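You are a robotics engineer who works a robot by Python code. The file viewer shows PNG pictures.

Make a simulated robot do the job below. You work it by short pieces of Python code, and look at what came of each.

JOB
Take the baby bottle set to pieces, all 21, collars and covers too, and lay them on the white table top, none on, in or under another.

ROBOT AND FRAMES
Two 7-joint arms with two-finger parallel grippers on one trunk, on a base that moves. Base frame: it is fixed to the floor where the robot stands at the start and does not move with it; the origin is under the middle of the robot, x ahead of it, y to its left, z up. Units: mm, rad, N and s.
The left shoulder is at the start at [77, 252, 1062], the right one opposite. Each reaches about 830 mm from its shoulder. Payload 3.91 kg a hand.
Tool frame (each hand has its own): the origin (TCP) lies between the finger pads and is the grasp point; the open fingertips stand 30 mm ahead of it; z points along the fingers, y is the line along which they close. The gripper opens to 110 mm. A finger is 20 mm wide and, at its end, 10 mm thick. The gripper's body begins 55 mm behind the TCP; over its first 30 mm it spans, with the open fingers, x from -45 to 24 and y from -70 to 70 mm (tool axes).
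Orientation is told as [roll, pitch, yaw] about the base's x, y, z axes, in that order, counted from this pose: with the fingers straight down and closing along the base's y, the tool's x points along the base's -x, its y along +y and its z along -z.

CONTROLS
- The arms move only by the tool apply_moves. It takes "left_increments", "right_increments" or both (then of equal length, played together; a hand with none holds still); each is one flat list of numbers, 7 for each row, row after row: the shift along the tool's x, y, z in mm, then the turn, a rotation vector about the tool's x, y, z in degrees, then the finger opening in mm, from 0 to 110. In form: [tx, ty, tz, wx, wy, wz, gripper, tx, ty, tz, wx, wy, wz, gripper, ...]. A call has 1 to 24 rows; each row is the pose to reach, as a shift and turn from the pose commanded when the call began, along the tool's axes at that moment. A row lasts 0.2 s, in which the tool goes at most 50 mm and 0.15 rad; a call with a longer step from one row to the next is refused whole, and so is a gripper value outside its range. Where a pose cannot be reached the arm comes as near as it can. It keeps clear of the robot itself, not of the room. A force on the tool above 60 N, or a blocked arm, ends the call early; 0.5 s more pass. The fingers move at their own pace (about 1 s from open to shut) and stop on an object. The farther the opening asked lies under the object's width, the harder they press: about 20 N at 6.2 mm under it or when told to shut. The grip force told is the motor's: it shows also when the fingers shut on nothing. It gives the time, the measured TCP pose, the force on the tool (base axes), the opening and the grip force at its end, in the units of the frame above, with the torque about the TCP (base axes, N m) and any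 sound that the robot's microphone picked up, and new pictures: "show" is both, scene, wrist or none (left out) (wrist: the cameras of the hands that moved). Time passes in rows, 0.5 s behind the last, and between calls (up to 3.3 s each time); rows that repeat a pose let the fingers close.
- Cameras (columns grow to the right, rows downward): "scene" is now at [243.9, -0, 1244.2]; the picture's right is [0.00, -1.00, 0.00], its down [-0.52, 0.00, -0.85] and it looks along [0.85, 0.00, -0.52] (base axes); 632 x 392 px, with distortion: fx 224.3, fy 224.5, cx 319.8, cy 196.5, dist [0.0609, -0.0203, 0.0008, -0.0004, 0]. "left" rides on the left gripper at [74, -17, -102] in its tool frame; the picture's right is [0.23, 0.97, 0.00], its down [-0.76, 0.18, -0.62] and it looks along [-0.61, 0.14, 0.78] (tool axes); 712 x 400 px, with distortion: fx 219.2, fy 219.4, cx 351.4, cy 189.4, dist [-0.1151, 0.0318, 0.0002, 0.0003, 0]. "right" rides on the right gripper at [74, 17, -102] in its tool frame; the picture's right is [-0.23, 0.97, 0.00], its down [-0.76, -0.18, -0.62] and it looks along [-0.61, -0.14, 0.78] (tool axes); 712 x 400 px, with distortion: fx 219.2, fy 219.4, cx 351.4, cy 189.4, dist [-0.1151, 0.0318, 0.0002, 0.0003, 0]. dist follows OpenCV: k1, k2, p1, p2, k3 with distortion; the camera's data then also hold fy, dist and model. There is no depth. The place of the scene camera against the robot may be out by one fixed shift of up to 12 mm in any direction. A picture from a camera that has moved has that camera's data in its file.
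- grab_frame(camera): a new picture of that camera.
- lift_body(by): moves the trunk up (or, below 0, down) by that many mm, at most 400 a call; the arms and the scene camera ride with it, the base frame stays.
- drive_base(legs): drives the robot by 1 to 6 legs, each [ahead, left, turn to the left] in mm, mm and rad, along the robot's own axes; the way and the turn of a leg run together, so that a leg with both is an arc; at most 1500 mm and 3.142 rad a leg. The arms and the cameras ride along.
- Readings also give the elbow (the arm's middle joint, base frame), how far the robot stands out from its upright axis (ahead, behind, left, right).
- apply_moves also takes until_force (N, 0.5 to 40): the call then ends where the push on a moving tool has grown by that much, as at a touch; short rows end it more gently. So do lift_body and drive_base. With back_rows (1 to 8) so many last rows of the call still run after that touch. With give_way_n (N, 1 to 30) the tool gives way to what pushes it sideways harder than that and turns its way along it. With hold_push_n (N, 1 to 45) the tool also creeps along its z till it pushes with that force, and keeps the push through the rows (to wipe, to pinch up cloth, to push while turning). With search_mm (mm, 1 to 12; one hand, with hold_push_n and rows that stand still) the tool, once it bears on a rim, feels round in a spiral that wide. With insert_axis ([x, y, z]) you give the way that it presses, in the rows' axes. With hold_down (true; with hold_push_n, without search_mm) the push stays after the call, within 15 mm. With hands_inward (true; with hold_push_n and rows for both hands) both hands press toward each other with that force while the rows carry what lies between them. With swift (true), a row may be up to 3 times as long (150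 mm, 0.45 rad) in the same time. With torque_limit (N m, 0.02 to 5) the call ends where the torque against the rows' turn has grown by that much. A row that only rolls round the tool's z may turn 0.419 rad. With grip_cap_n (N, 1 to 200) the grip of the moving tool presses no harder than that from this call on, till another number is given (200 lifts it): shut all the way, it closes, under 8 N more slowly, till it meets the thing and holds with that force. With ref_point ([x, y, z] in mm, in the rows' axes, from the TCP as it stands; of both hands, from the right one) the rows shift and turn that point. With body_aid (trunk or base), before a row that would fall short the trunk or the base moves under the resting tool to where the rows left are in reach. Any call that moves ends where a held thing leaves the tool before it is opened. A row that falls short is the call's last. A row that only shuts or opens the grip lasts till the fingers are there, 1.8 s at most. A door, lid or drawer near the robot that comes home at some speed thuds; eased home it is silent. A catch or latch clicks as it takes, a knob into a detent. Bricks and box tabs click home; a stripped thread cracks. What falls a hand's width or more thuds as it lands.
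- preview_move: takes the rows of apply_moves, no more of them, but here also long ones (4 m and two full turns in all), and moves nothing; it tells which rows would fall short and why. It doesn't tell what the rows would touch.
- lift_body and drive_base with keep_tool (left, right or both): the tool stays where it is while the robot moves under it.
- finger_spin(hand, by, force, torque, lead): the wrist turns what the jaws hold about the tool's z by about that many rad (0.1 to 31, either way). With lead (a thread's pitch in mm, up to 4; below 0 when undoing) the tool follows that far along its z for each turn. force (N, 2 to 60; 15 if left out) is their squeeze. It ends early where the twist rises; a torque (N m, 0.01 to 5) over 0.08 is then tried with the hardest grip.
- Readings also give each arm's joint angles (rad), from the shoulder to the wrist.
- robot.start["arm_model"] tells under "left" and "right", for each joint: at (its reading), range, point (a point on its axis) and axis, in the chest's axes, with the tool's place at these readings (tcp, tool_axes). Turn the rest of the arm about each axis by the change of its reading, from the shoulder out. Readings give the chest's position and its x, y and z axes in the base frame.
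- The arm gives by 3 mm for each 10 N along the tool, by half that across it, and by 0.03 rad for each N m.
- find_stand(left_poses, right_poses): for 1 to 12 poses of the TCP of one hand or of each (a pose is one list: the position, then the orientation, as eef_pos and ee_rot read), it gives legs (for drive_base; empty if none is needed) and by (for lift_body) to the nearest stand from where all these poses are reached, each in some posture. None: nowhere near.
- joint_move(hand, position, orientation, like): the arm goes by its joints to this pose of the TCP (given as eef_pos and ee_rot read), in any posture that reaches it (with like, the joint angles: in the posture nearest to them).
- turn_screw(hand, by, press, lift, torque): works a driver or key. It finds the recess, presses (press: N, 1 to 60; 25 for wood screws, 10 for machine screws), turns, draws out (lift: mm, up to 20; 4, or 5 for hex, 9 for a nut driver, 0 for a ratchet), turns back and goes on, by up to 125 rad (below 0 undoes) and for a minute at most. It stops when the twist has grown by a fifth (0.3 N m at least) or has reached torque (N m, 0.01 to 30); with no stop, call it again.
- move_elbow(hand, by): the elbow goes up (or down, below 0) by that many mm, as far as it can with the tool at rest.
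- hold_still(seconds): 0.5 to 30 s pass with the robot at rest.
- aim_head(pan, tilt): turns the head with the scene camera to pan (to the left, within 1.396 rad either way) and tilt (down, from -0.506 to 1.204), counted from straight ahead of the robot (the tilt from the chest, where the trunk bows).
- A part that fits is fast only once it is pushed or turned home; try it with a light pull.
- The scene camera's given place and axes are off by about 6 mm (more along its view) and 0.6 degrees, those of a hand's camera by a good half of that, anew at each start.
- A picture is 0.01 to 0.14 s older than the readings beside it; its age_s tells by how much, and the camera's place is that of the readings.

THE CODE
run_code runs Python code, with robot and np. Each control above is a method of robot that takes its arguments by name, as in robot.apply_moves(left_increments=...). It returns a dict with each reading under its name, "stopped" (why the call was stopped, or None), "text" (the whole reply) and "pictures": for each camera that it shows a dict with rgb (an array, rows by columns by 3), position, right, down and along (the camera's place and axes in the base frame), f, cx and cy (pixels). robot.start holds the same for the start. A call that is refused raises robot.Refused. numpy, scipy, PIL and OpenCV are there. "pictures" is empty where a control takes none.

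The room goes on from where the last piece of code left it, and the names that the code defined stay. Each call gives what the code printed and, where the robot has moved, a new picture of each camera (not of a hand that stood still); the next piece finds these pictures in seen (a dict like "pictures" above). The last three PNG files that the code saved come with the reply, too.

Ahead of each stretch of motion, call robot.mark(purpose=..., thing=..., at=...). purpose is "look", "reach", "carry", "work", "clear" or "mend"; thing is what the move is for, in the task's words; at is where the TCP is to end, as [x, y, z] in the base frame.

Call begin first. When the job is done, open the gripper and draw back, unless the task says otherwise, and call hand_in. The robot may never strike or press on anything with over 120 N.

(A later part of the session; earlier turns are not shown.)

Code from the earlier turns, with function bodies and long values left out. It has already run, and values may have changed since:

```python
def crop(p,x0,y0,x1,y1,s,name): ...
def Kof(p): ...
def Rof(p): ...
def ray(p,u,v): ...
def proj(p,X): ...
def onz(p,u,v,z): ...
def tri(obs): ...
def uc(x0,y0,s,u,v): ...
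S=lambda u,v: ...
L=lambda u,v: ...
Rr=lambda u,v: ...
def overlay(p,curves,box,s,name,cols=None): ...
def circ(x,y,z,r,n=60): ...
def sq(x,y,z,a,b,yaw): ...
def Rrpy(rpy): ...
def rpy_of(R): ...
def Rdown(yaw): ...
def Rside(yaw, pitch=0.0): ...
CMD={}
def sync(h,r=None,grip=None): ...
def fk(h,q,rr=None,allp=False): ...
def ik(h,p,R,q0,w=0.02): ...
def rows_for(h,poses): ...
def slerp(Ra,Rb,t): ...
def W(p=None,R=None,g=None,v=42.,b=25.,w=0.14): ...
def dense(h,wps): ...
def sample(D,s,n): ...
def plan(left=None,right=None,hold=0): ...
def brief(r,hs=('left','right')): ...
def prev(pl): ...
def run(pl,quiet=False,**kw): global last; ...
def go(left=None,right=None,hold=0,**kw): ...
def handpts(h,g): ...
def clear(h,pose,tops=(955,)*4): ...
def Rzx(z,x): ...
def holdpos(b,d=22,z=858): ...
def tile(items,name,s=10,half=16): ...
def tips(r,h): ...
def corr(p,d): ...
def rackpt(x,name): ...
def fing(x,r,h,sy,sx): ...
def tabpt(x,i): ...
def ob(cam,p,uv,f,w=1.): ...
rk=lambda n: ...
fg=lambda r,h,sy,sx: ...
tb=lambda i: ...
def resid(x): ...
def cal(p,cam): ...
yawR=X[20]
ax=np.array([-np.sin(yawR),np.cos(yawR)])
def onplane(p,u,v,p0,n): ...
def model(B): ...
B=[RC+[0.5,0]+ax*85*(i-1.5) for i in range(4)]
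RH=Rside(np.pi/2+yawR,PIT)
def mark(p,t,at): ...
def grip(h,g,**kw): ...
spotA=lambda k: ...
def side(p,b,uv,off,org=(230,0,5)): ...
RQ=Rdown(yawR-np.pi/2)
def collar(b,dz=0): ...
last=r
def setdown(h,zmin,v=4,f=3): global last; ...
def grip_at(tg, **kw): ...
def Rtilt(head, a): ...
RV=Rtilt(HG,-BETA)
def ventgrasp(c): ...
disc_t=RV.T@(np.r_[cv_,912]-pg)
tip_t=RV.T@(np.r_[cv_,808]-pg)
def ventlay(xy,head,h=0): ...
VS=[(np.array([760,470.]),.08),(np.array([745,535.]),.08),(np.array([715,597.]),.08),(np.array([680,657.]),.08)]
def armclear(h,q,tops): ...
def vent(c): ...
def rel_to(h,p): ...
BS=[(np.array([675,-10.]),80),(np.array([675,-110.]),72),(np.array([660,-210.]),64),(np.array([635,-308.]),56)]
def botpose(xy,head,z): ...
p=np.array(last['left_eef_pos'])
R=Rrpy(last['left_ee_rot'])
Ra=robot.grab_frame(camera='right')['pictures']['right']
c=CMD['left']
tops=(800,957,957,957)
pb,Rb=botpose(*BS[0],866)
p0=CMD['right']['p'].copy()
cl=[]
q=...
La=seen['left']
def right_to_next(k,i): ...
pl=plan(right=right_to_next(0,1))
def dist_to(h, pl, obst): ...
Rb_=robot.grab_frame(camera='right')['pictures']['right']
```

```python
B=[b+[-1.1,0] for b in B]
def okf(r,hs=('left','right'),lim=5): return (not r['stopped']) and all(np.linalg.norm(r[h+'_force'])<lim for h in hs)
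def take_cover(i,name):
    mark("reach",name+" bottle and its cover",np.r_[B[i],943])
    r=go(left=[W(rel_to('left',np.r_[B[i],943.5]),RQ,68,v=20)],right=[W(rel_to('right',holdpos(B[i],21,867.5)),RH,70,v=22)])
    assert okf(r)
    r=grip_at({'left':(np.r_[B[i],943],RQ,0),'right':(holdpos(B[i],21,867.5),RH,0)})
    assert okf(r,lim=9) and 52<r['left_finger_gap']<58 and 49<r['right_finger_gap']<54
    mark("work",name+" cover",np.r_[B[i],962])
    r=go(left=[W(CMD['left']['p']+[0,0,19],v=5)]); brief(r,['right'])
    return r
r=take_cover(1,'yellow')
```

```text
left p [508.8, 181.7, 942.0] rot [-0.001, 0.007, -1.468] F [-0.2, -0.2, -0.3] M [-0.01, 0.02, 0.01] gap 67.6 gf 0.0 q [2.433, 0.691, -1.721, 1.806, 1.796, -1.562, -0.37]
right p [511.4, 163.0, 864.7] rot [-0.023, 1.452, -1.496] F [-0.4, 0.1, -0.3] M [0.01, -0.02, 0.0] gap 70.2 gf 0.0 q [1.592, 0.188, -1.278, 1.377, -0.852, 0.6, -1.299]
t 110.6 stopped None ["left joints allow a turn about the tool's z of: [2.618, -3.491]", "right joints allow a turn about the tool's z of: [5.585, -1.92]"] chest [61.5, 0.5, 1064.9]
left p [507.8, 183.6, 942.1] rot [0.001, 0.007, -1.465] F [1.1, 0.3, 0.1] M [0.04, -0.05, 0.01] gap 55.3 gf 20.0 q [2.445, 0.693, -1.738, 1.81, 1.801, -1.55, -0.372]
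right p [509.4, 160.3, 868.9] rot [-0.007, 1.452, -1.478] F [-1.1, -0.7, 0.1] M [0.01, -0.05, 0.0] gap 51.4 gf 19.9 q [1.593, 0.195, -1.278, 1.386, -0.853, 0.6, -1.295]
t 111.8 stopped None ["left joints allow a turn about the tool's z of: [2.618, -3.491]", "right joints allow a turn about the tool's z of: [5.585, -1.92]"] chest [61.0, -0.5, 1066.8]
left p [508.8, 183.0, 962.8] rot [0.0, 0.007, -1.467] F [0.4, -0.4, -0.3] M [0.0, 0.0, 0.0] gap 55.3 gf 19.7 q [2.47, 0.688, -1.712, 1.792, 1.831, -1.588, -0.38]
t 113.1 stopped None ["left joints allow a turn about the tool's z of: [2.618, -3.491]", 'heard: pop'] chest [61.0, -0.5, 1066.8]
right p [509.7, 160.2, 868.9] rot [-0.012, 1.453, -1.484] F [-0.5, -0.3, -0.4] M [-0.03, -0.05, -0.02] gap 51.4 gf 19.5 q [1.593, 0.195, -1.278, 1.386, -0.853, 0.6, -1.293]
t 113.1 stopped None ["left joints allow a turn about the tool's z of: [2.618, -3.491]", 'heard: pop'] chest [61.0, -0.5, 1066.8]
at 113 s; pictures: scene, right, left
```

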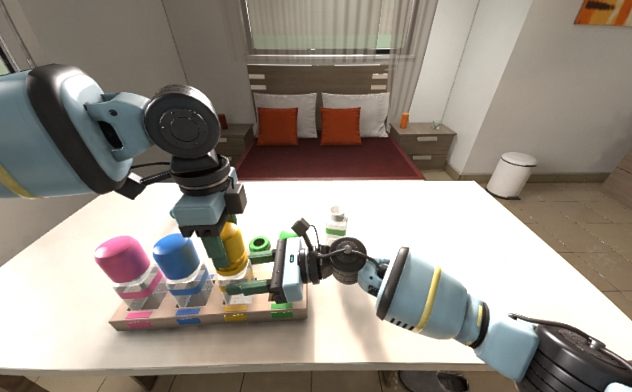

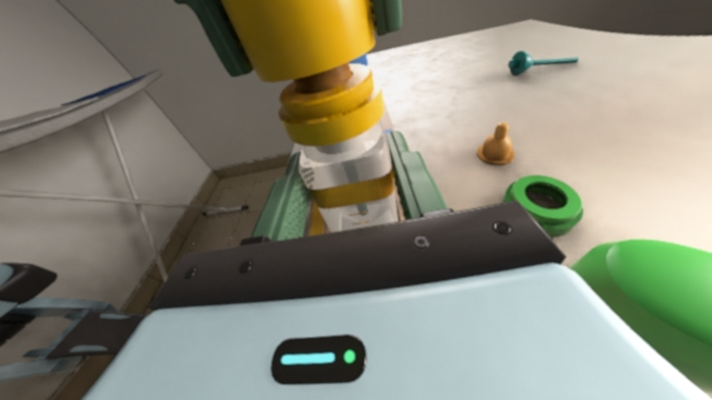

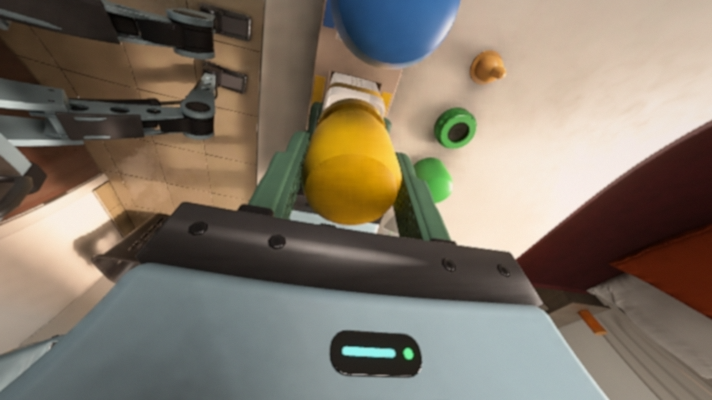

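```python
OBST=[(*spotA(0),28,830),(*spotA(1),28,802),(*spotA(2),20,822),(*BS[0][0],32,900),(760,470,22,821)]
tops=[800,957,957,957]
def checked(pl,h='left',skip=None,lim=8):
    q=np.array(last[h+'_joint angles']); cl=[]; tp=list(tops)
    if skip is not None: tp[skip]=700
    for a in pl[h]: q,e=ik(h,a[0],a[1],q); cl.append((clear(h,a,tp)[0],armclear(h,q,tops)))
    cl=np.array(cl).min(0); d=dist_to(h,pl,OBST); pv=prev(pl); print('clear hand/arm',cl,'parts',min(d))
    assert cl[0]>=lim and cl[1]>=62 and min(d)>=3 and 'short' not in pv['text']
    return pl
def carry_left(i,spot,ztouch,R,name,zup=1012,vup=22,zclear=None):
    c=CMD['left']; p0=c['p'].copy(); spot=np.array(spot,float); d=spot-p0[:2]; d/=np.linalg.norm(d)
    wp=[W(np.r_[p0[:2],zclear or zup-6],v=vup,b=8),W(np.r_[p0[:2]+25*d,zup+10],slerp(c['R'],R,.1),v=32,b=25),W(np.r_[spot-15*d,zup],R,b=60),W(np.r_[spot,900],b=30),W(np.r_[spot,ztouch+6],v=32)]
    pl=checked(plan(left=wp),skip=i)
    mark("carry",name,np.r_[spot,ztouch]); r=run(pl); assert okf(r,['left']) and r['left_gripper_force']>10
    r=setdown('left',ztouch-7); return r
def left_back(i,name_from,name_to,gopen,goal,R,g,zup=1012):
    c=CMD['left']; p0=c['p'].copy(); goal=np.array(goal,float); d=goal[:2]-p0[:2]; d/=np.linalg.norm(d)
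    mark("clear",name_from,p0+[0,0,70]); grip('left',gopen,quiet=True)
    wp=[W(p0+[0,0,70],v=34,b=20),W(np.r_[p0[:2]+15*d,zup],slerp(c['R'],R,.25),b=60),W(np.r_[goal[:2],max(zup+8,goal[2]+60)],R,g,b=25),W(goal,v=22)]
    pl=checked(plan(left=wp),skip=i)
    mark("reach",name_to,goal); return run(pl)
sp=np.array([633,400.])
r=carry_left(1,sp,813,RQ,"yellow cover")
```

```text
14 rows: every row is in reach
clear hand/arm [34 87] parts 72
left p [634.1, 399.0, 820.8] rot [0.0, 0.007, -1.467] F [0.5, 0.0, 0.4] M [-0.01, 0.0, -0.03] gap 55.3 gf 19.8 q [2.182, 0.777, -1.791, 1.101, 1.679, -1.414, -1.154]
t 116.3 stopped None ["left joints allow a turn about the tool's z of: [1.745, -4.189]"] chest [62.5, 0.3, 1063.7]
setdown left [634.5, 400.4, 813.2] [0.4, 0.9, 0.0] 55.3 touch []
at 118 s; pictures: scene, left
```

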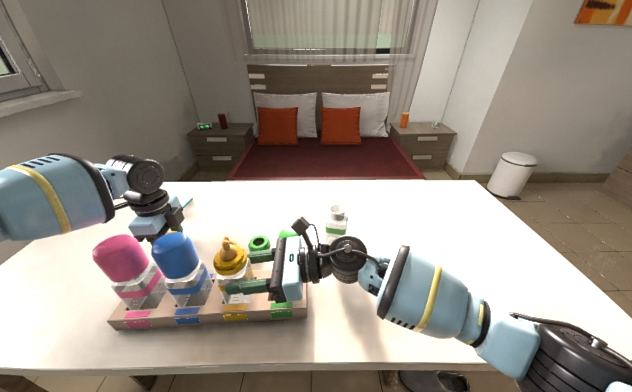

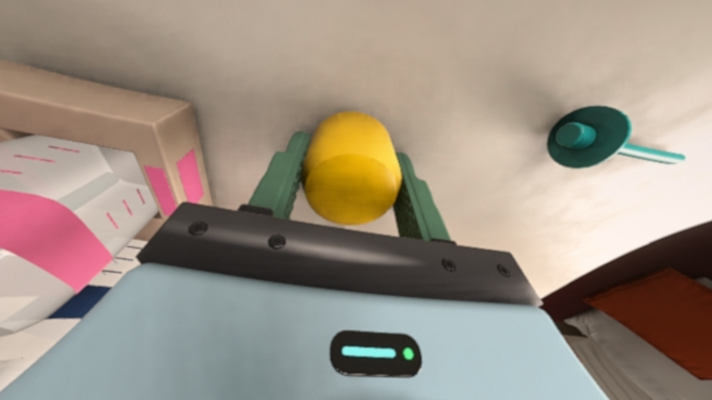

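```python
def axis_from_right(i):
    p=np.array(last['right_eef_pos']);R=Rrpy(last['right_ee_rot']); z=R[:,2]; t=((B[i]-p[:2])@ax)/(z[:2]@ax); return (p+t*z)[:2]
cb=axis_from_right(1); print(cb)
Rc_=robot.grab_frame(camera='right')['pictures']['right']
def collar(b,dz=0): return [circ(*b,898+dz,27.5),circ(*b,910+dz,27.5),circ(*b,917.5+dz,24)]
overlay(cal(Rc_,'right'),collar(cb),(230,0,450,220),4,'a.png')
r=left_back(1,"yellow cover","yellow collar",68,np.r_[cb,928.5],RQ,67)
OBST.append((*sp,28,830))
Ld=robot.grab_frame(camera='left')['pictures']['left']
overlay(cal(Ld,'left'),collar(cb)+tips(last,'left'),(280,90,430,230),6,'b.png')
```

```text
[507.33 182.27]
16 rows: every row is in reach
clear hand/arm [30 93] parts 75
left p [508.8, 181.4, 925.8] rot [0.0, 0.005, -1.467] F [-1.1, -0.2, 0.4] M [0.03, -0.02, 0.0] gap 67.4 gf 0.1 q [2.407, 0.695, -1.719, 1.82, 1.77, -1.546, -0.361]
t 122.1 stopped None ["left joints allow a turn about the tool's z of: [2.618, -3.491]"] chest [62.0, 0.2, 1062.8]
at 122 s; pictures: scene, left, a.png, b.png
```

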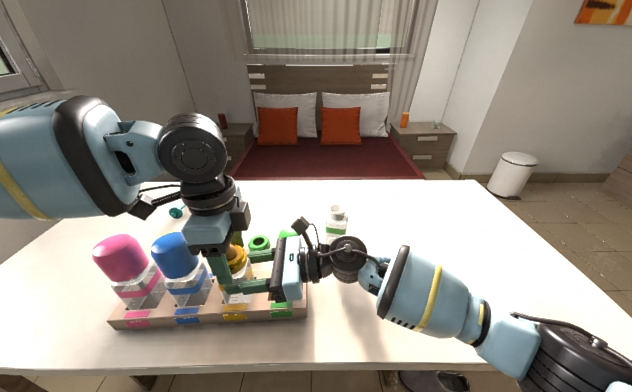

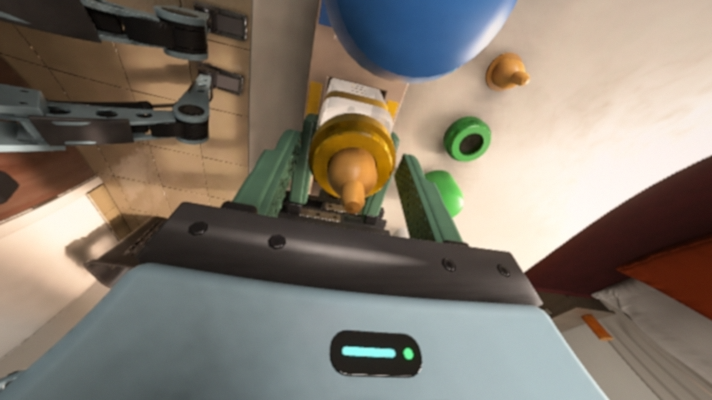

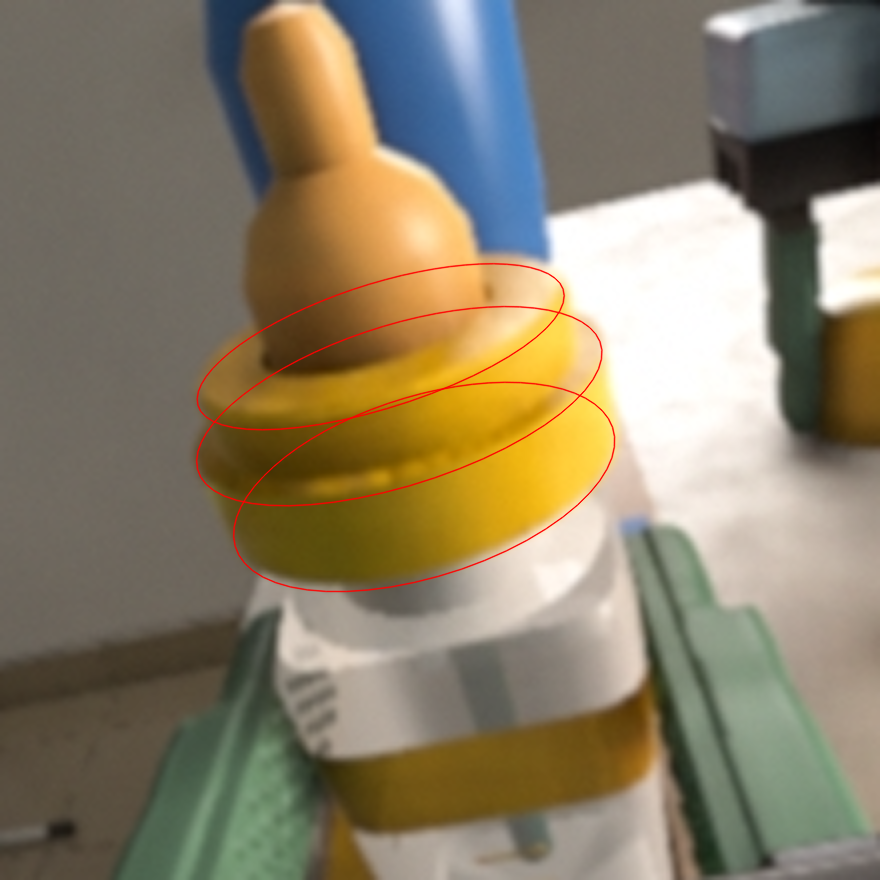

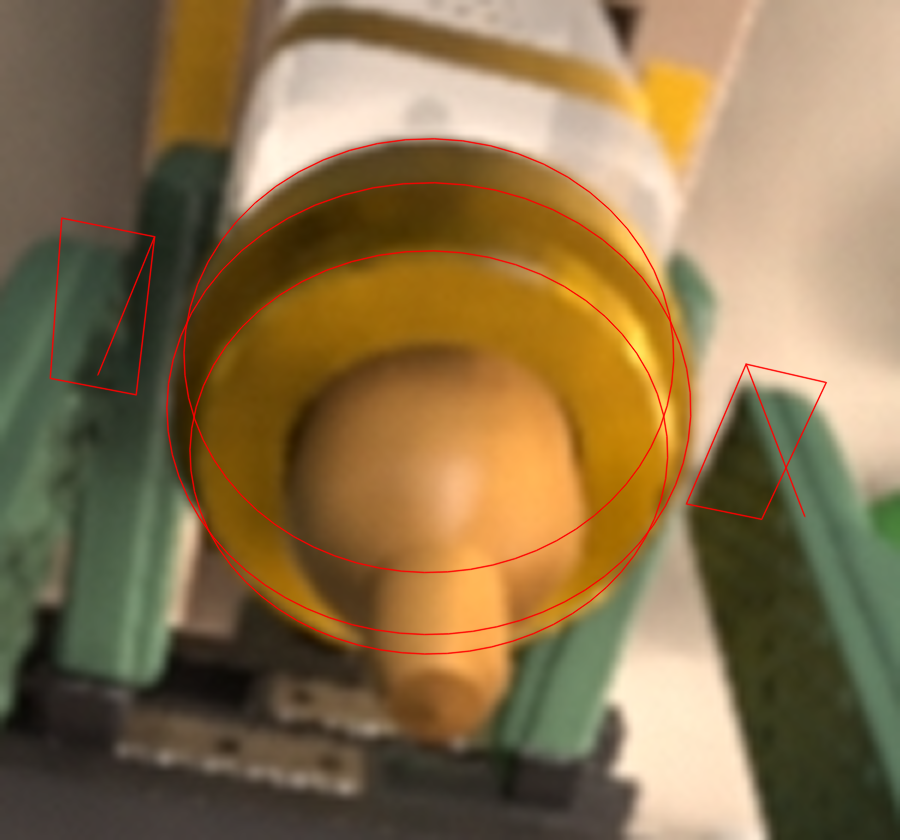

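```python
def close_at(h,p,R,k=0.7):
    e=np.array(p)-np.array(last[h+'_eef_pos']); assert np.linalg.norm(e)<8,e
    if np.linalg.norm(e)<1.5: return grip(h,0)
    pn=CMD[h]['p']+k*e; return run({h:[(pn,R,CMD[h]['g']),(pn,R,0)]})
def unscrew(name):
    global last
    assert 52<last['left_finger_gap']<57 and np.linalg.norm(last['left_force'])<8
    mark("work",name,np.array(last['left_eef_pos'])+[0,0,13])
    r=robot.finger_spin(hand='left',by=-13.0,force=20,torque=1.0,lead=-3.0); last=r
    brief(r); sync('left',grip=0); return r
cb=np.array([507.7,182.2])
r=close_at('left',np.r_[cb,929.8],RQ,k=.85)
r=unscrew("yellow collar")
crop(robot.grab_frame(camera='right')['pictures']['right'],210,0,450,220,3,'a.png')
```

```text
left p [508.9, 183.3, 930.0] rot [0.001, 0.002, -1.468] F [1.5, -0.3, 0.2] M [0.04, -0.02, -0.03] gap 53.8 gf 20.2 q [2.412, 0.7, -1.714, 1.822, 1.773, -1.552, -0.363]
t 123.2 stopped None ["left joints allow a turn about the tool's z of: [2.618, -3.491]"] chest [62.0, 0.2, 1062.8]
left p [508.3, 184.7, 943.8] rot [0.014, 0.004, 1.672] F [-0.7, 0.2, 0.2] M [-0.02, -0.01, 0.02] gap 54.3 gf 19.8 q [2.023, 0.654, -1.155, 1.801, 1.566, -1.925, 2.8]
right p [511.7, 160.6, 871.4] rot [-0.023, 1.453, -1.493] F [0.4, 0.0, -1.2] M [0.02, 0.02, 0.0] gap 51.4 gf 19.7 q [1.614, 0.199, -1.281, 1.401, -0.855, 0.592, -1.271]
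t 167.3 stopped it has come off its thread and is still held ['fingers rolled: -12.566', 'strokes: 5', 'stopped: it has come off its thread and is still held'] chest [61.1, -1.2, 1061.6]
at 167 s; pictures: scene, left, a.png
```

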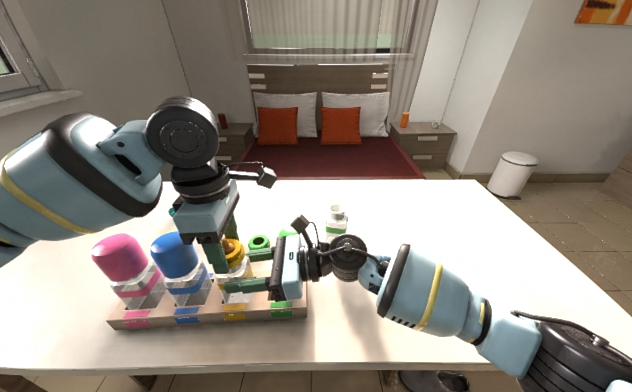

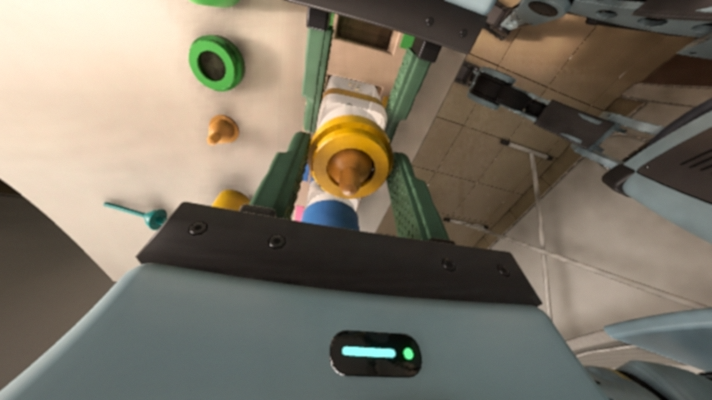

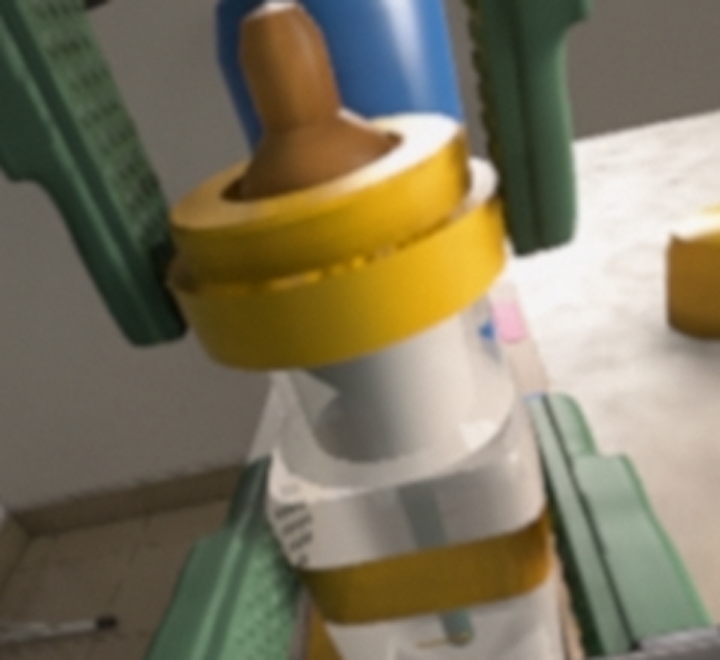

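```python
RW=Rdown(1.672); CMD['left']['R']=RW; CMD['left']['p']+=[0,-1,0]
sp=np.array([624,470.])
r=carry_left(1,sp,812,RW,"yellow collar",vup=16)
Re=robot.grab_frame(camera='right')['pictures']['right']
cb=axis_from_right(1); dz=last['right_eef_pos'][2]-868.0; print(cb,dz,last['right_eef_pos'])
def teat(b,dz=0): return [circ(*b,915.5+dz,19.5),circ(*b,925+dz,14),circ(*b,948+dz,5.5)]
overlay(cal(Re,'right'),teat(cb,dz),(230,0,450,220),4,'a.png')
```

```text
17 rows: every row is in reach
clear hand/arm [ 33 109] parts 33
left p [620.3, 470.9, 816.0] rot [0.014, 0.004, 1.672] F [0.5, -0.5, -0.1] M [0.0, -0.01, -0.02] gap 54.3 gf 20.0 q [2.103, 0.869, -1.641, 1.018, 1.607, -1.48, 1.82]
t 171.1 stopped None ["left joints allow a turn about the tool's z of: [4.712, -1.047]"] chest [62.3, -0.7, 1061.6]
setdown left [622.8, 471.3, 810.9] [0.4, 0.1, -0.2] 54.3 touch []
[509.48 182.49] 3.3999999999999773 [511.7, 160.6, 871.4]
at 172 s; pictures: scene, left, a.png
```

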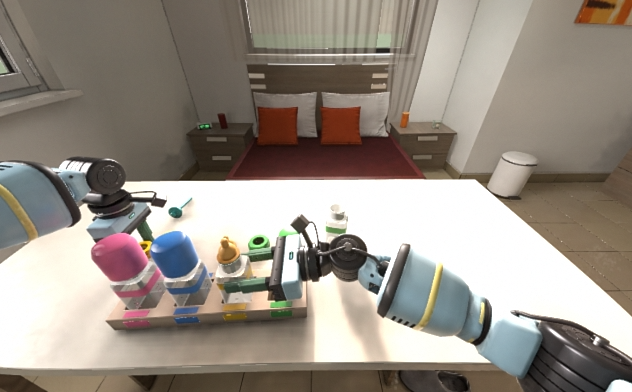

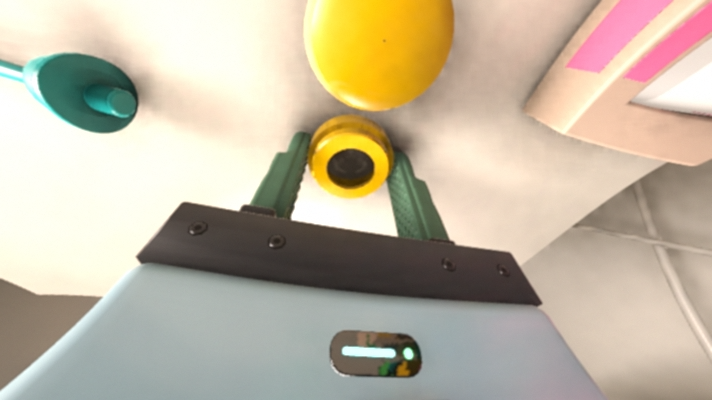

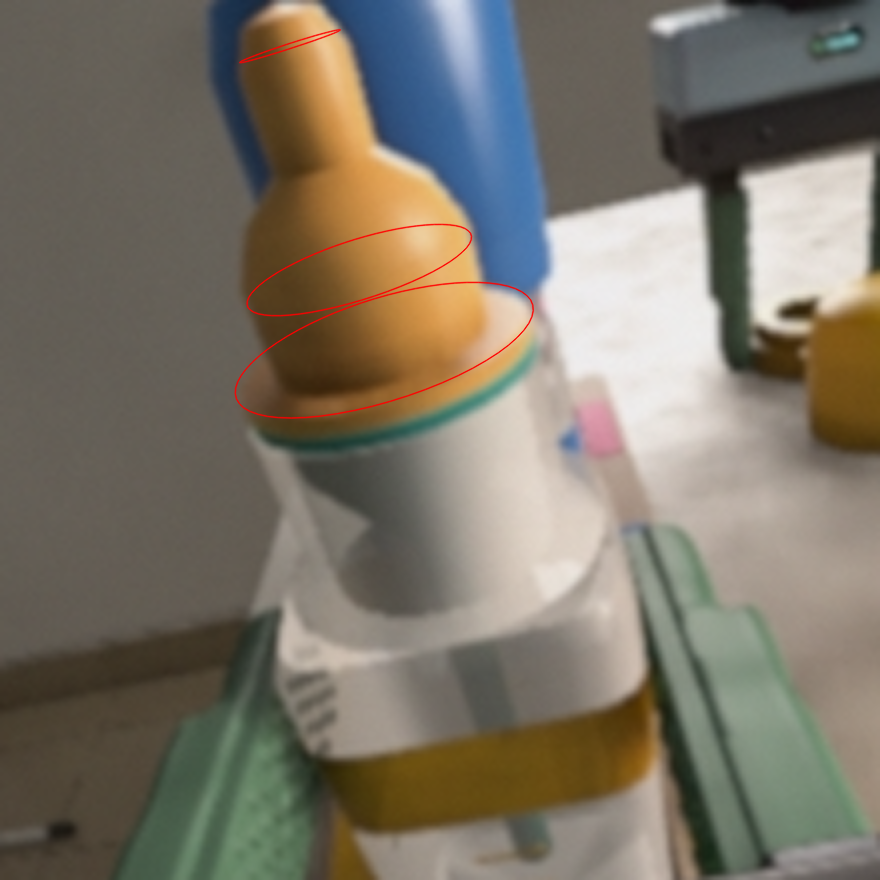

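```python
CMD['left']['R']=Rrpy([0.014,0.004,1.672]); CMD['left']['p'][:2]+=[-1,1]
r=left_back(1,"yellow collar","yellow bottle's teat",66,np.r_[cb,947.5+dz],RW,46)
OBST.append((*sp,28,802))
cb=axis_from_right(1); dz=last['right_eef_pos'][2]-868.5; print(cb,dz)
r=close_at('left',np.r_[cb,947+dz],RW)
crop(robot.grab_frame(camera='right')['pictures']['right'],210,0,450,220,3,'a.png')
```

```text
16 rows: every row is in reach
clear hand/arm [ 30 121] parts 40
left p [507.8, 180.0, 948.9] rot [0.001, -0.001, 1.676] F [-0.1, 0.6, -0.5] M [-0.02, 0.02, 0.0] gap 46.1 gf 0.1 q [2.384, 0.695, -1.614, 1.805, 1.775, -1.637, 2.789]
t 176.5 stopped None ["left joints allow a turn about the tool's z of: [5.76, -0.175]"] chest [62.5, -0.6, 1059.8]
[509.49 182.49] 3.0
left p [508.8, 183.0, 950.5] rot [-0.001, -0.001, 1.677] F [-0.1, -0.4, 1.1] M [0.0, -0.03, -0.03] gap 26.9 gf 20.0 q [2.384, 0.698, -1.613, 1.798, 1.775, -1.641, 2.78]
t 177.4 stopped None ["left joints allow a turn about the tool's z of: [5.76, -0.175]"] chest [62.5, -0.7, 1059.7]
at 177 s; pictures: scene, left, a.png
```

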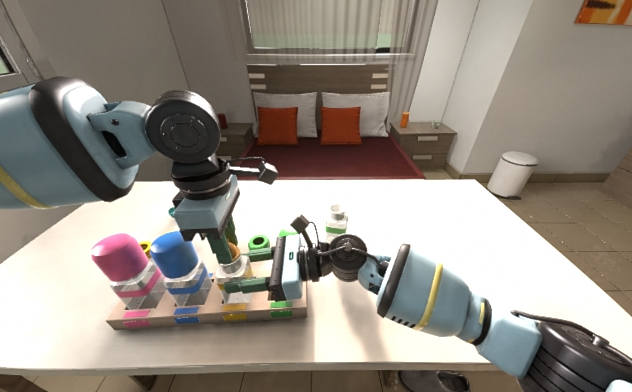

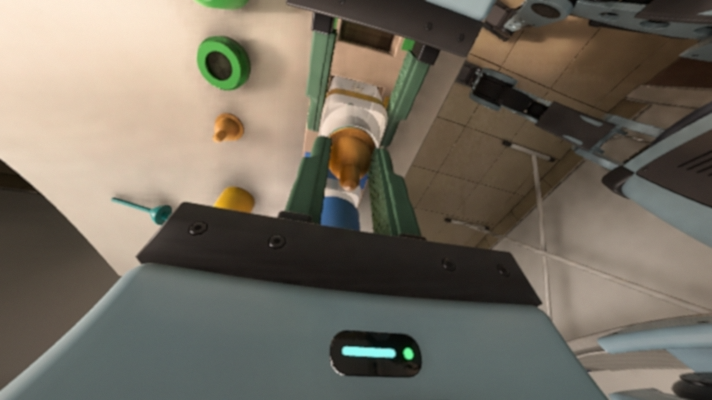

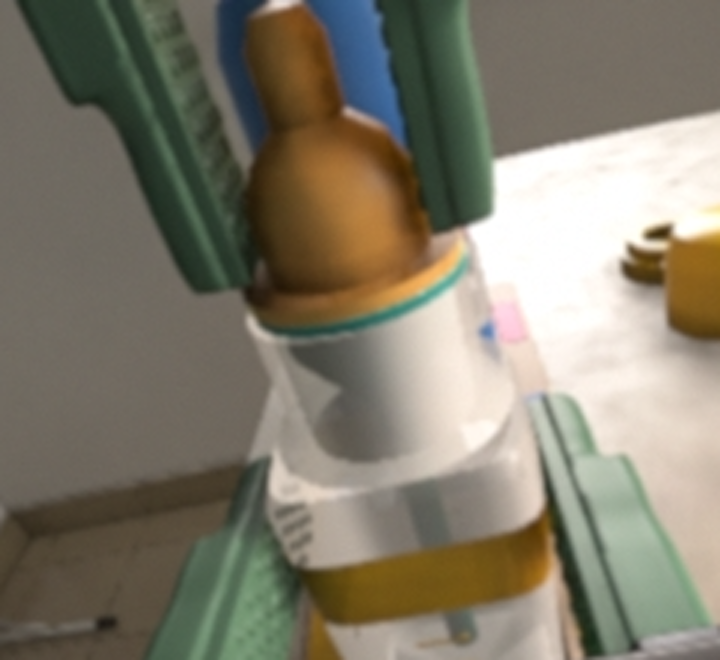

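```python
sp=np.array([546,476.])
r=carry_left(1,sp,814,RW,"yellow bottle's teat",vup=18)
Rf=robot.grab_frame(camera='right')['pictures']['right']
cb=axis_from_right(1); dz=last['right_eef_pos'][2]-868.5; print(cb,dz,last['right_eef_pos'])
def vent(c,dz=0): return [circ(*c,913.5+dz,19.5),circ(*c,913.5+dz,7),circ(*c,925.5+dz,7)]
overlay(cal(Rf,'right'),vent(cb,dz),(230,0,450,220),4,'a.png')
```

```text
16 rows: every row is in reach
clear hand/arm [ 29 119] parts 39
left p [547.0, 475.6, 817.2] rot [-0.001, -0.001, 1.676] F [-0.7, 0.7, 0.0] M [-0.02, -0.02, 0.02] gap 26.9 gf 20.2 q [2.15, 1.129, -1.707, 1.445, 1.588, -1.44, 1.99]
t 181.0 stopped None ["left joints allow a turn about the tool's z of: [4.887, -0.873]"] chest [62.4, -0.7, 1060.0]
setdown left [546.2, 474.6, 816.2] [0.7, 0.0, 0.0] 26.9 touch []
[509.48 182.49] 2.8999999999999773 [511.7, 160.6, 871.4]
at 182 s; pictures: scene, left, a.png
```

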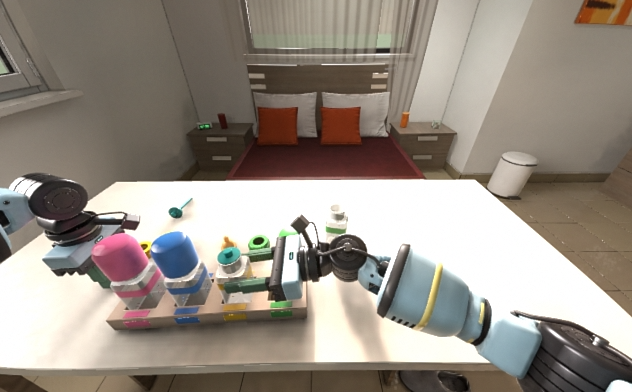

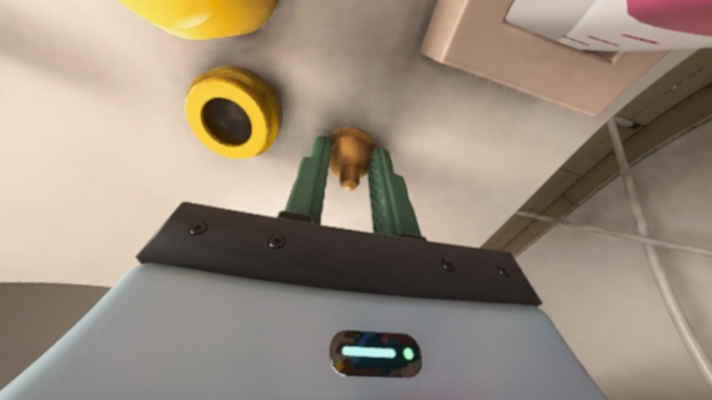

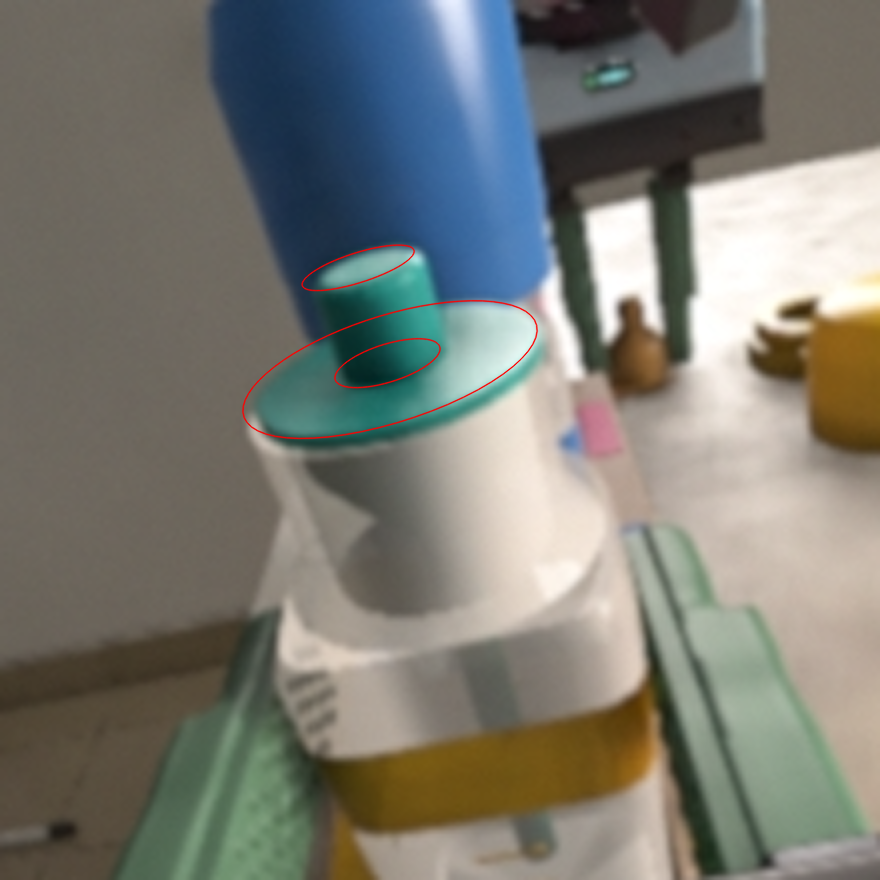

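```python
def take_vent(i,name_from,name,cv,dz):
    pg=ventgrasp(cv)+[0,0,0.5+dz]
    c=CMD['left']; p0=c['p'].copy(); d=pg[:2]-p0[:2]; d/=np.linalg.norm(d)
    mark("clear",name_from,p0+[0,0,70]); grip('left',44,quiet=True)
    wp=[W(p0+[0,0,70],v=34,b=20),W(np.r_[p0[:2]+15*d,1020],slerp(c['R'],RV,.3),b=60),W(np.r_[pg[:2],1035],RV,32,b=30),W(pg+[0,0,14],v=24)]
    pl=checked(plan(left=wp),skip=i); mark("reach",name,pg); r=run(pl); assert okf(r,['left'])
    e=pg+[0,0,14]-np.array(r['left_eef_pos'])
    r=go(left=[W(CMD['left']['p']+[0,0,-14]+0.7*e,RV,26,v=7)]); print('want',pg); assert okf(r,['left'])
    r=grip('left',0); return r
r=take_vent(1,"yellow bottle's teat","yellow bottle's vent",cb+[1,0],dz)
OBST.append((*sp,20,822))
crop(robot.grab_frame(camera='right')['pictures']['right'],210,0,450,220,3,'a.png')
```

```text
16 rows: every row is in reach
clear hand/arm [ 19 125] parts 17
left p [521.0, 184.4, 959.1] rot [0.002, 0.631, 0.452] F [1.3, -0.7, -0.2] M [0.0, 0.01, 0.0] gap 32.1 gf 0.1 q [2.265, 0.581, -1.588, 1.288, 2.255, -1.874, 1.276]
t 186.4 stopped None ["left joints allow a turn about the tool's z of: [4.363, -2.094]"] chest [63.0, -0.7, 1063.3]
left p [521.1, 188.7, 947.9] rot [0.0, 0.631, 0.45] F [-0.6, 0.0, -0.2] M [-0.01, -0.01, -0.01] gap 25.6 gf 0.1 q [2.246, 0.595, -1.59, 1.302, 2.241, -1.861, 1.267]
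t 187.3 stopped None ["left joints allow a turn about the tool's z of: [4.363, -2.094]"] chest [63.0, -0.8, 1063.3]
want [520.61 187.39 947.14]
left p [521.2, 188.7, 947.8] rot [0.004, 0.633, 0.452] F [-0.5, -0.3, -0.2] M [-0.03, 0.02, -0.01] gap 12.4 gf 20.7 q [2.246, 0.595, -1.59, 1.302, 2.241, -1.861, 1.265]
t 188.1 stopped None ["left joints allow a turn about the tool's z of: [4.363, -2.094]"] chest [63.0, -0.8, 1063.3]
at 188 s; pictures: scene, left, a.png
```

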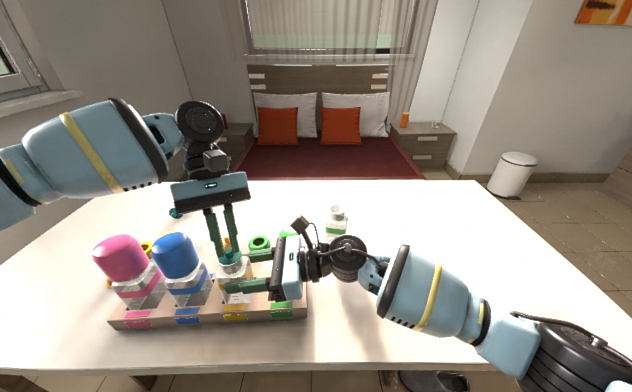

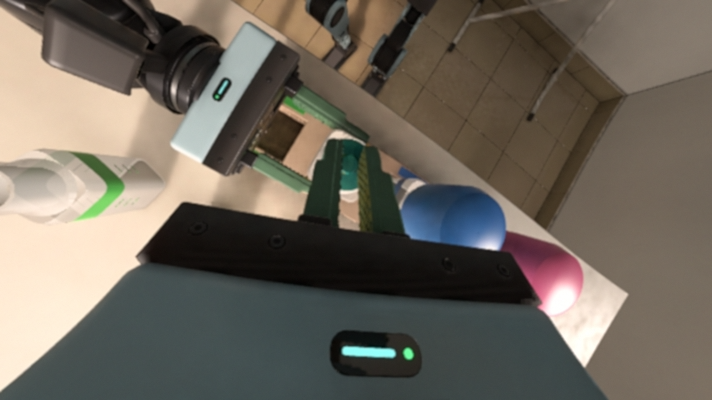

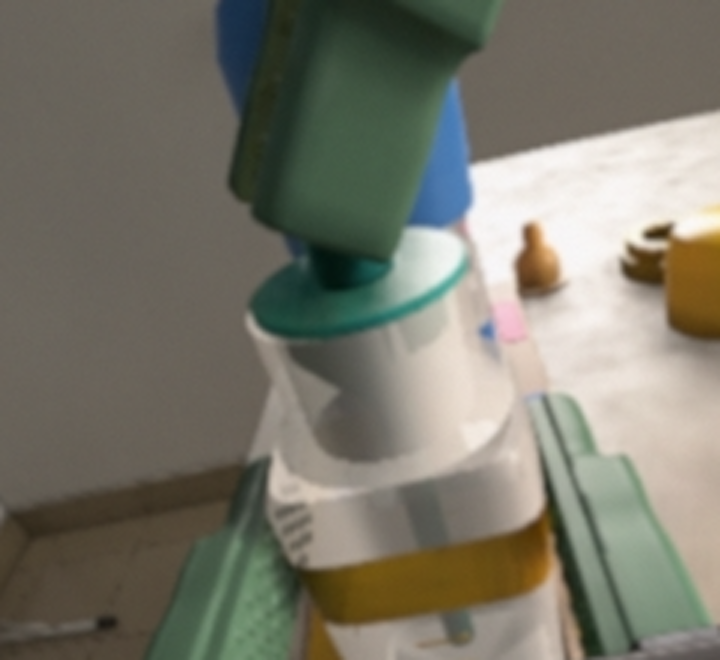

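```python
def vent_and_bottle(i,name):
    c=CMD['left']; p0=c['p'].copy(); pv,Rl=ventlay(*VS[i],h=9)
    mid=np.r_[p0[:2]*.4+pv[:2]*.6+[25,-15],1052]
    plL=plan(left=[W(p0+[0,0,130],v=26,b=10),W(mid,slerp(RV,Rl,.6),b=100),W(pv+[0,0,70],Rl,b=30),W(pv,v=25)])
    checked(plL,skip=i)
    tipz=[(a[0]+a[1]@tip_t) for a in plL['left']]
    print('tube tip to other bottles',[round(min(np.hypot(max(np.linalg.norm(t[:2]-B[j])-28,0),max(t[2]-tops[j],0)) for t in tipz)) for j in range(i+1,4)])
    pb,Rb=botpose(*BS[i],866); r0=CMD['right']['p'].copy()
    wr=[W(np.r_[r0[:2],922],v=16,b=10),W(holdpos(B[0],60,922),b=60),W(np.r_[pb[:2]+[-90,-2],915],Rb,b=50),W(pb+[0,0,35],Rb,b=25),W(pb,v=20)]
    plR=plan(right=wr); prev(plR)
    held=[a[0]+21*a[1][:,2] for a in plR['right']]
    print('right hand to parts',dist_to('right',plR,OBST),'held bottle to bottles',[round(min(np.linalg.norm(h[:2]-BS[j][0]) for h in held)) for j in range(i)])
    wait=8; cr=CMD['right']
    Rr_=[(cr['p'],cr['R'],0)]*wait+plR['right']; Ll=plL['left']; n=max(len(Rr_),len(Ll))
    return {'left':Ll+[Ll[-1]]*(n-len(Ll)),'right':Rr_+[Rr_[-1]]*(n-len(Rr_))},pv,pb
pl,pv,pb=vent_and_bottle(1,'yellow'); print(len(pl['left']))
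for a,b in zip(pl['left'],pl['right']): print(a[0]+a[1]@tip_t,b[0])
```

```text
20 rows: every row is in reach
clear hand/arm [ 32 141] parts 20
tube tip to other bottles [42, 111]
15 rows: every row is in reach
right hand to parts [46, 84, 134, 44, 349, 212, 276, 269] held bottle to bottles [100]
23
[510.21 184.59 825.64] [512.11 161.94 867.9 ]
[510.21 184.59 851.25] [512.11 161.94 867.9 ]
[510.21 184.59 876.86] [512.11 161.94 867.9 ]
[510.21 184.59 902.47] [512.11 161.94 867.9 ]
[510.21 184.59 928.09] [512.11 161.94 867.9 ]
[534.19 205.65 939.86] [512.11 161.94 867.9 ]
[574.47 240.55 936.84] [512.11 161.94 867.9 ]
[614.57 274.84 936.26] [512.11 161.94 867.9 ]
[654.14 308.45 938.05] [512.11 161.94 875.72]
[692.24 341.71 940.02] [512.11 161.94 891.36]
[727.6  375.12 938.83] [512.11 161.94 906.99]
[759.14 408.39 933.23] [513.24 149.11 922.  ]
[784.64 439.49 922.7 ] [516.85 108.22 922.  ]
[803.99 467.88 907.42] [521.35  67.42 921.85]
[820.52 495.   891.06] [528.91  27.09 921.15]
[835.74 521.64 875.29] [539.6  -12.51 919.91]
[845.48 539.79 854.69] [552.27 -51.52 918.31]
[847.25 543.2  829.58] [565.17 -90.45 916.68]
[847.25 543.2  804.95] [ 589.56 -122.41  913.19]
[847.25 543.2  792.64] [ 628.58 -130.86  907.21]
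[847.25 543.2  792.64] [ 663.52 -130.08  896.47]
[847.25 543.2  792.64] [ 668.51 -129.97  875.77]
[847.25 543.2  792.64] [ 668.51 -129.97  866.  ]
at 188 s; pictures: scene
```

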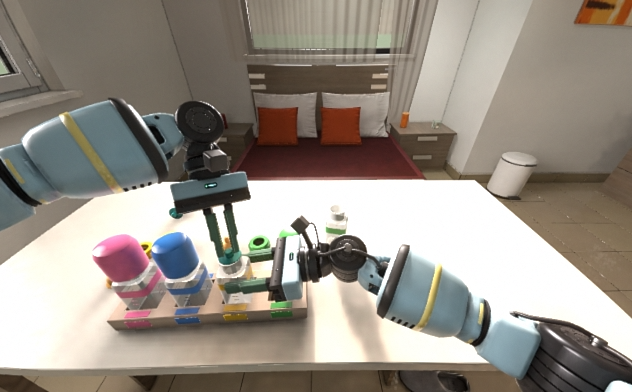

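```python
def run_vb(i,name,pl,pv,pb):
    mark("carry",name+" bottle's vent, and the "+name+" bottle",pv+[0,0,-9])
    r=run(pl); assert okf(r) and r['left_finger_gap']>10
    r=setdown('left',CMD['left']['p'][2]-17,v=3.5,f=2.5)
    mark("carry",name+" bottle",pb+[0,0,-11])
    r=setdown('right',848,v=4,f=3); return r
r=run_vb(1,'yellow',pl,pv,pb); tops[1]=800
```

```text
left p [713.3, 531.9, 825.8] rot [0.0, -0.774, 0.079] F [-0.2, 0.0, -0.5] M [0.0, 0.0, -0.02] gap 12.3 gf 20.0 q [2.131, 1.005, -1.848, 1.11, 1.468, -0.55, 0.314]
right p [668.7, -132.2, 867.0] rot [-0.008, 1.454, -1.895] F [0.0, 0.2, -0.9] M [-0.04, 0.03, 0.01] gap 51.4 gf 20.1 q [1.536, 0.618, -0.977, 1.23, -0.707, 0.806, -1.431]
t 193.2 stopped None ["left joints allow a turn about the tool's z of: [3.316, -2.618]", "right joints allow a turn about the tool's z of: [5.411, -1.745]"] chest [61.9, 1.1, 1060.9]
setdown left [714.7, 530.9, 815.0] [0.1, -0.3, 1.0] 12.3 touch []
setdown right [667.5, -132.5, 859.4] [-0.5, -0.4, -1.0] 51.4 touch []
at 196 s; pictures: scene, right, left
```

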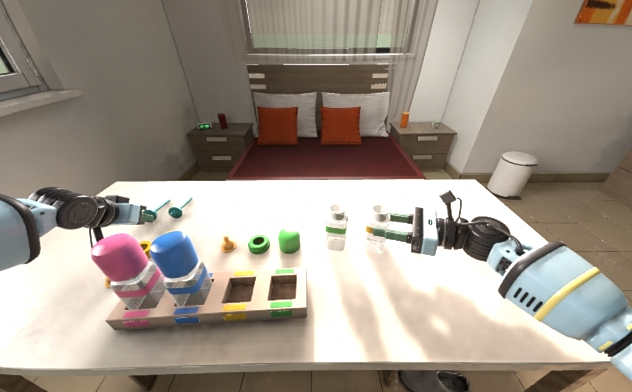

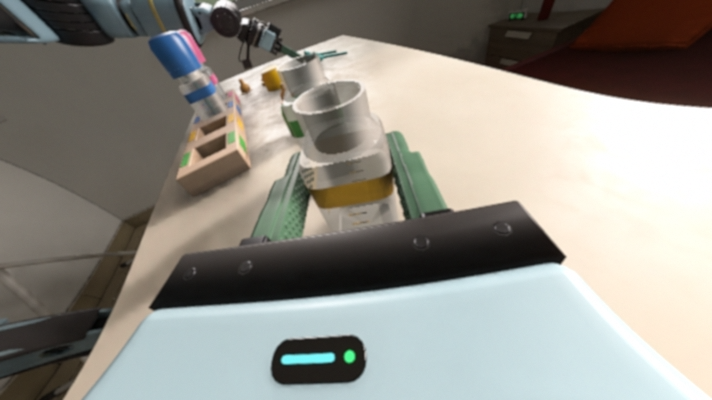

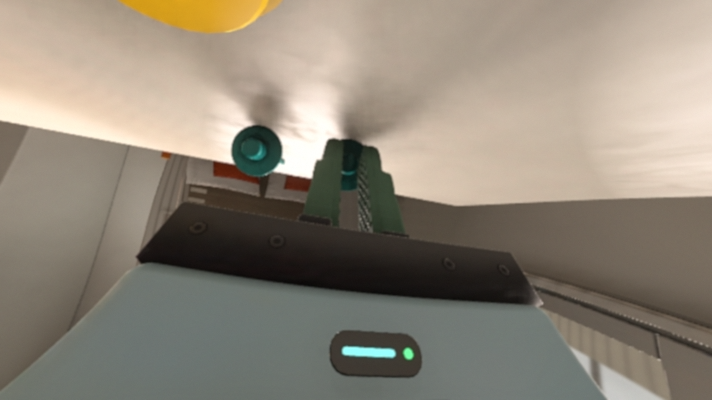

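```python
def to_next(i,prevname,name):
    # i: the next bottle
    mark("clear",prevname+" bottle and its vent",CMD['left']['p']+[-22,-2,30])
    grip(['left','right'],[34,76],quiet=True)
    c=CMD['left']; cr=CMD['right']; zb=cr['R'][:,2].copy(); zb[2]=0; zb/=np.linalg.norm(zb)
    back=cr['p']-68*zb+[0,0,12]
    wr=[W(back,v=30,b=12),W(np.r_[548,back[1]+22,886],slerp(cr['R'],RH,.6),b=60),W(holdpos(B[0],80,884),RH,72,b=50),W(holdpos(B[i],78,872),v=40)]
    wl=[W(c['p']+[-18,-2,34],v=25,b=12),W(np.r_[c['p'][:2]+[-60,-45],1000],slerp(c['R'],RQ,.45),60,b=80),W(np.r_[B[i]+[15,25],1040],RQ,68,b=30),W(np.r_[B[i],1003],v=25)]
    pl=plan(left=wl,right=wr); checked(pl)
    d=dist_to('right',pl,OBST+[(*BS[i-1][0],30,900)]); print('right to parts',d); assert min(d)>=5
    mark("reach",name+" bottle and its cover",np.r_[B[i],1003]); r=run(pl)
    OBST.extend([(*BS[i-1][0],32,900),(*VS[i-1][0],22,821)])
    La=robot.grab_frame(camera='left')['pictures']['left']; Rb_=robot.grab_frame(camera='right')['pictures']['right']
    overlay(cal(La,'left'),model(B)[2*i:2*i+2]+model(B)[-2:]+tips(last,'left'),(270,20,440,190),5,'a.png')
    overlay(cal(Rb_,'right'),model(B)[2*i:2*i+2]+[sq(*B[i],886,25,25,yawR)]+tips(last,'right'),(240,0,460,220),4,'b.png')
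    return r
r=to_next(2,'yellow','blue')
```

```text
17 rows: every row is in reach
clear hand/arm [ 17 144] parts 16
right to parts [48, 68, 93, 45, 305, 170, 237, 236, 8]
left p [498.9, 267.1, 1005.2] rot [0.005, -0.003, -1.469] F [0.0, 0.5, -0.4] M [0.02, -0.01, -0.01] gap 67.6 gf 0.1 q [2.602, 0.885, -1.731, 1.805, 1.894, -1.689, -0.553]
right p [508.3, 187.2, 871.2] rot [0.006, 1.454, -1.466] F [-0.5, 1.0, 0.3] M [-0.02, -0.01, -0.03] gap 72.6 gf 0.0 q [1.604, 0.127, -1.262, 1.356, -0.922, 0.585, -1.234]
t 200.9 stopped None ["left joints allow a turn about the tool's z of: [2.443, -3.665]", "right joints allow a turn about the tool's z of: [5.585, -1.92]"] chest [61.8, 0.5, 1060.9]
at 201 s; pictures: scene, right, left, a.png, b.png
```

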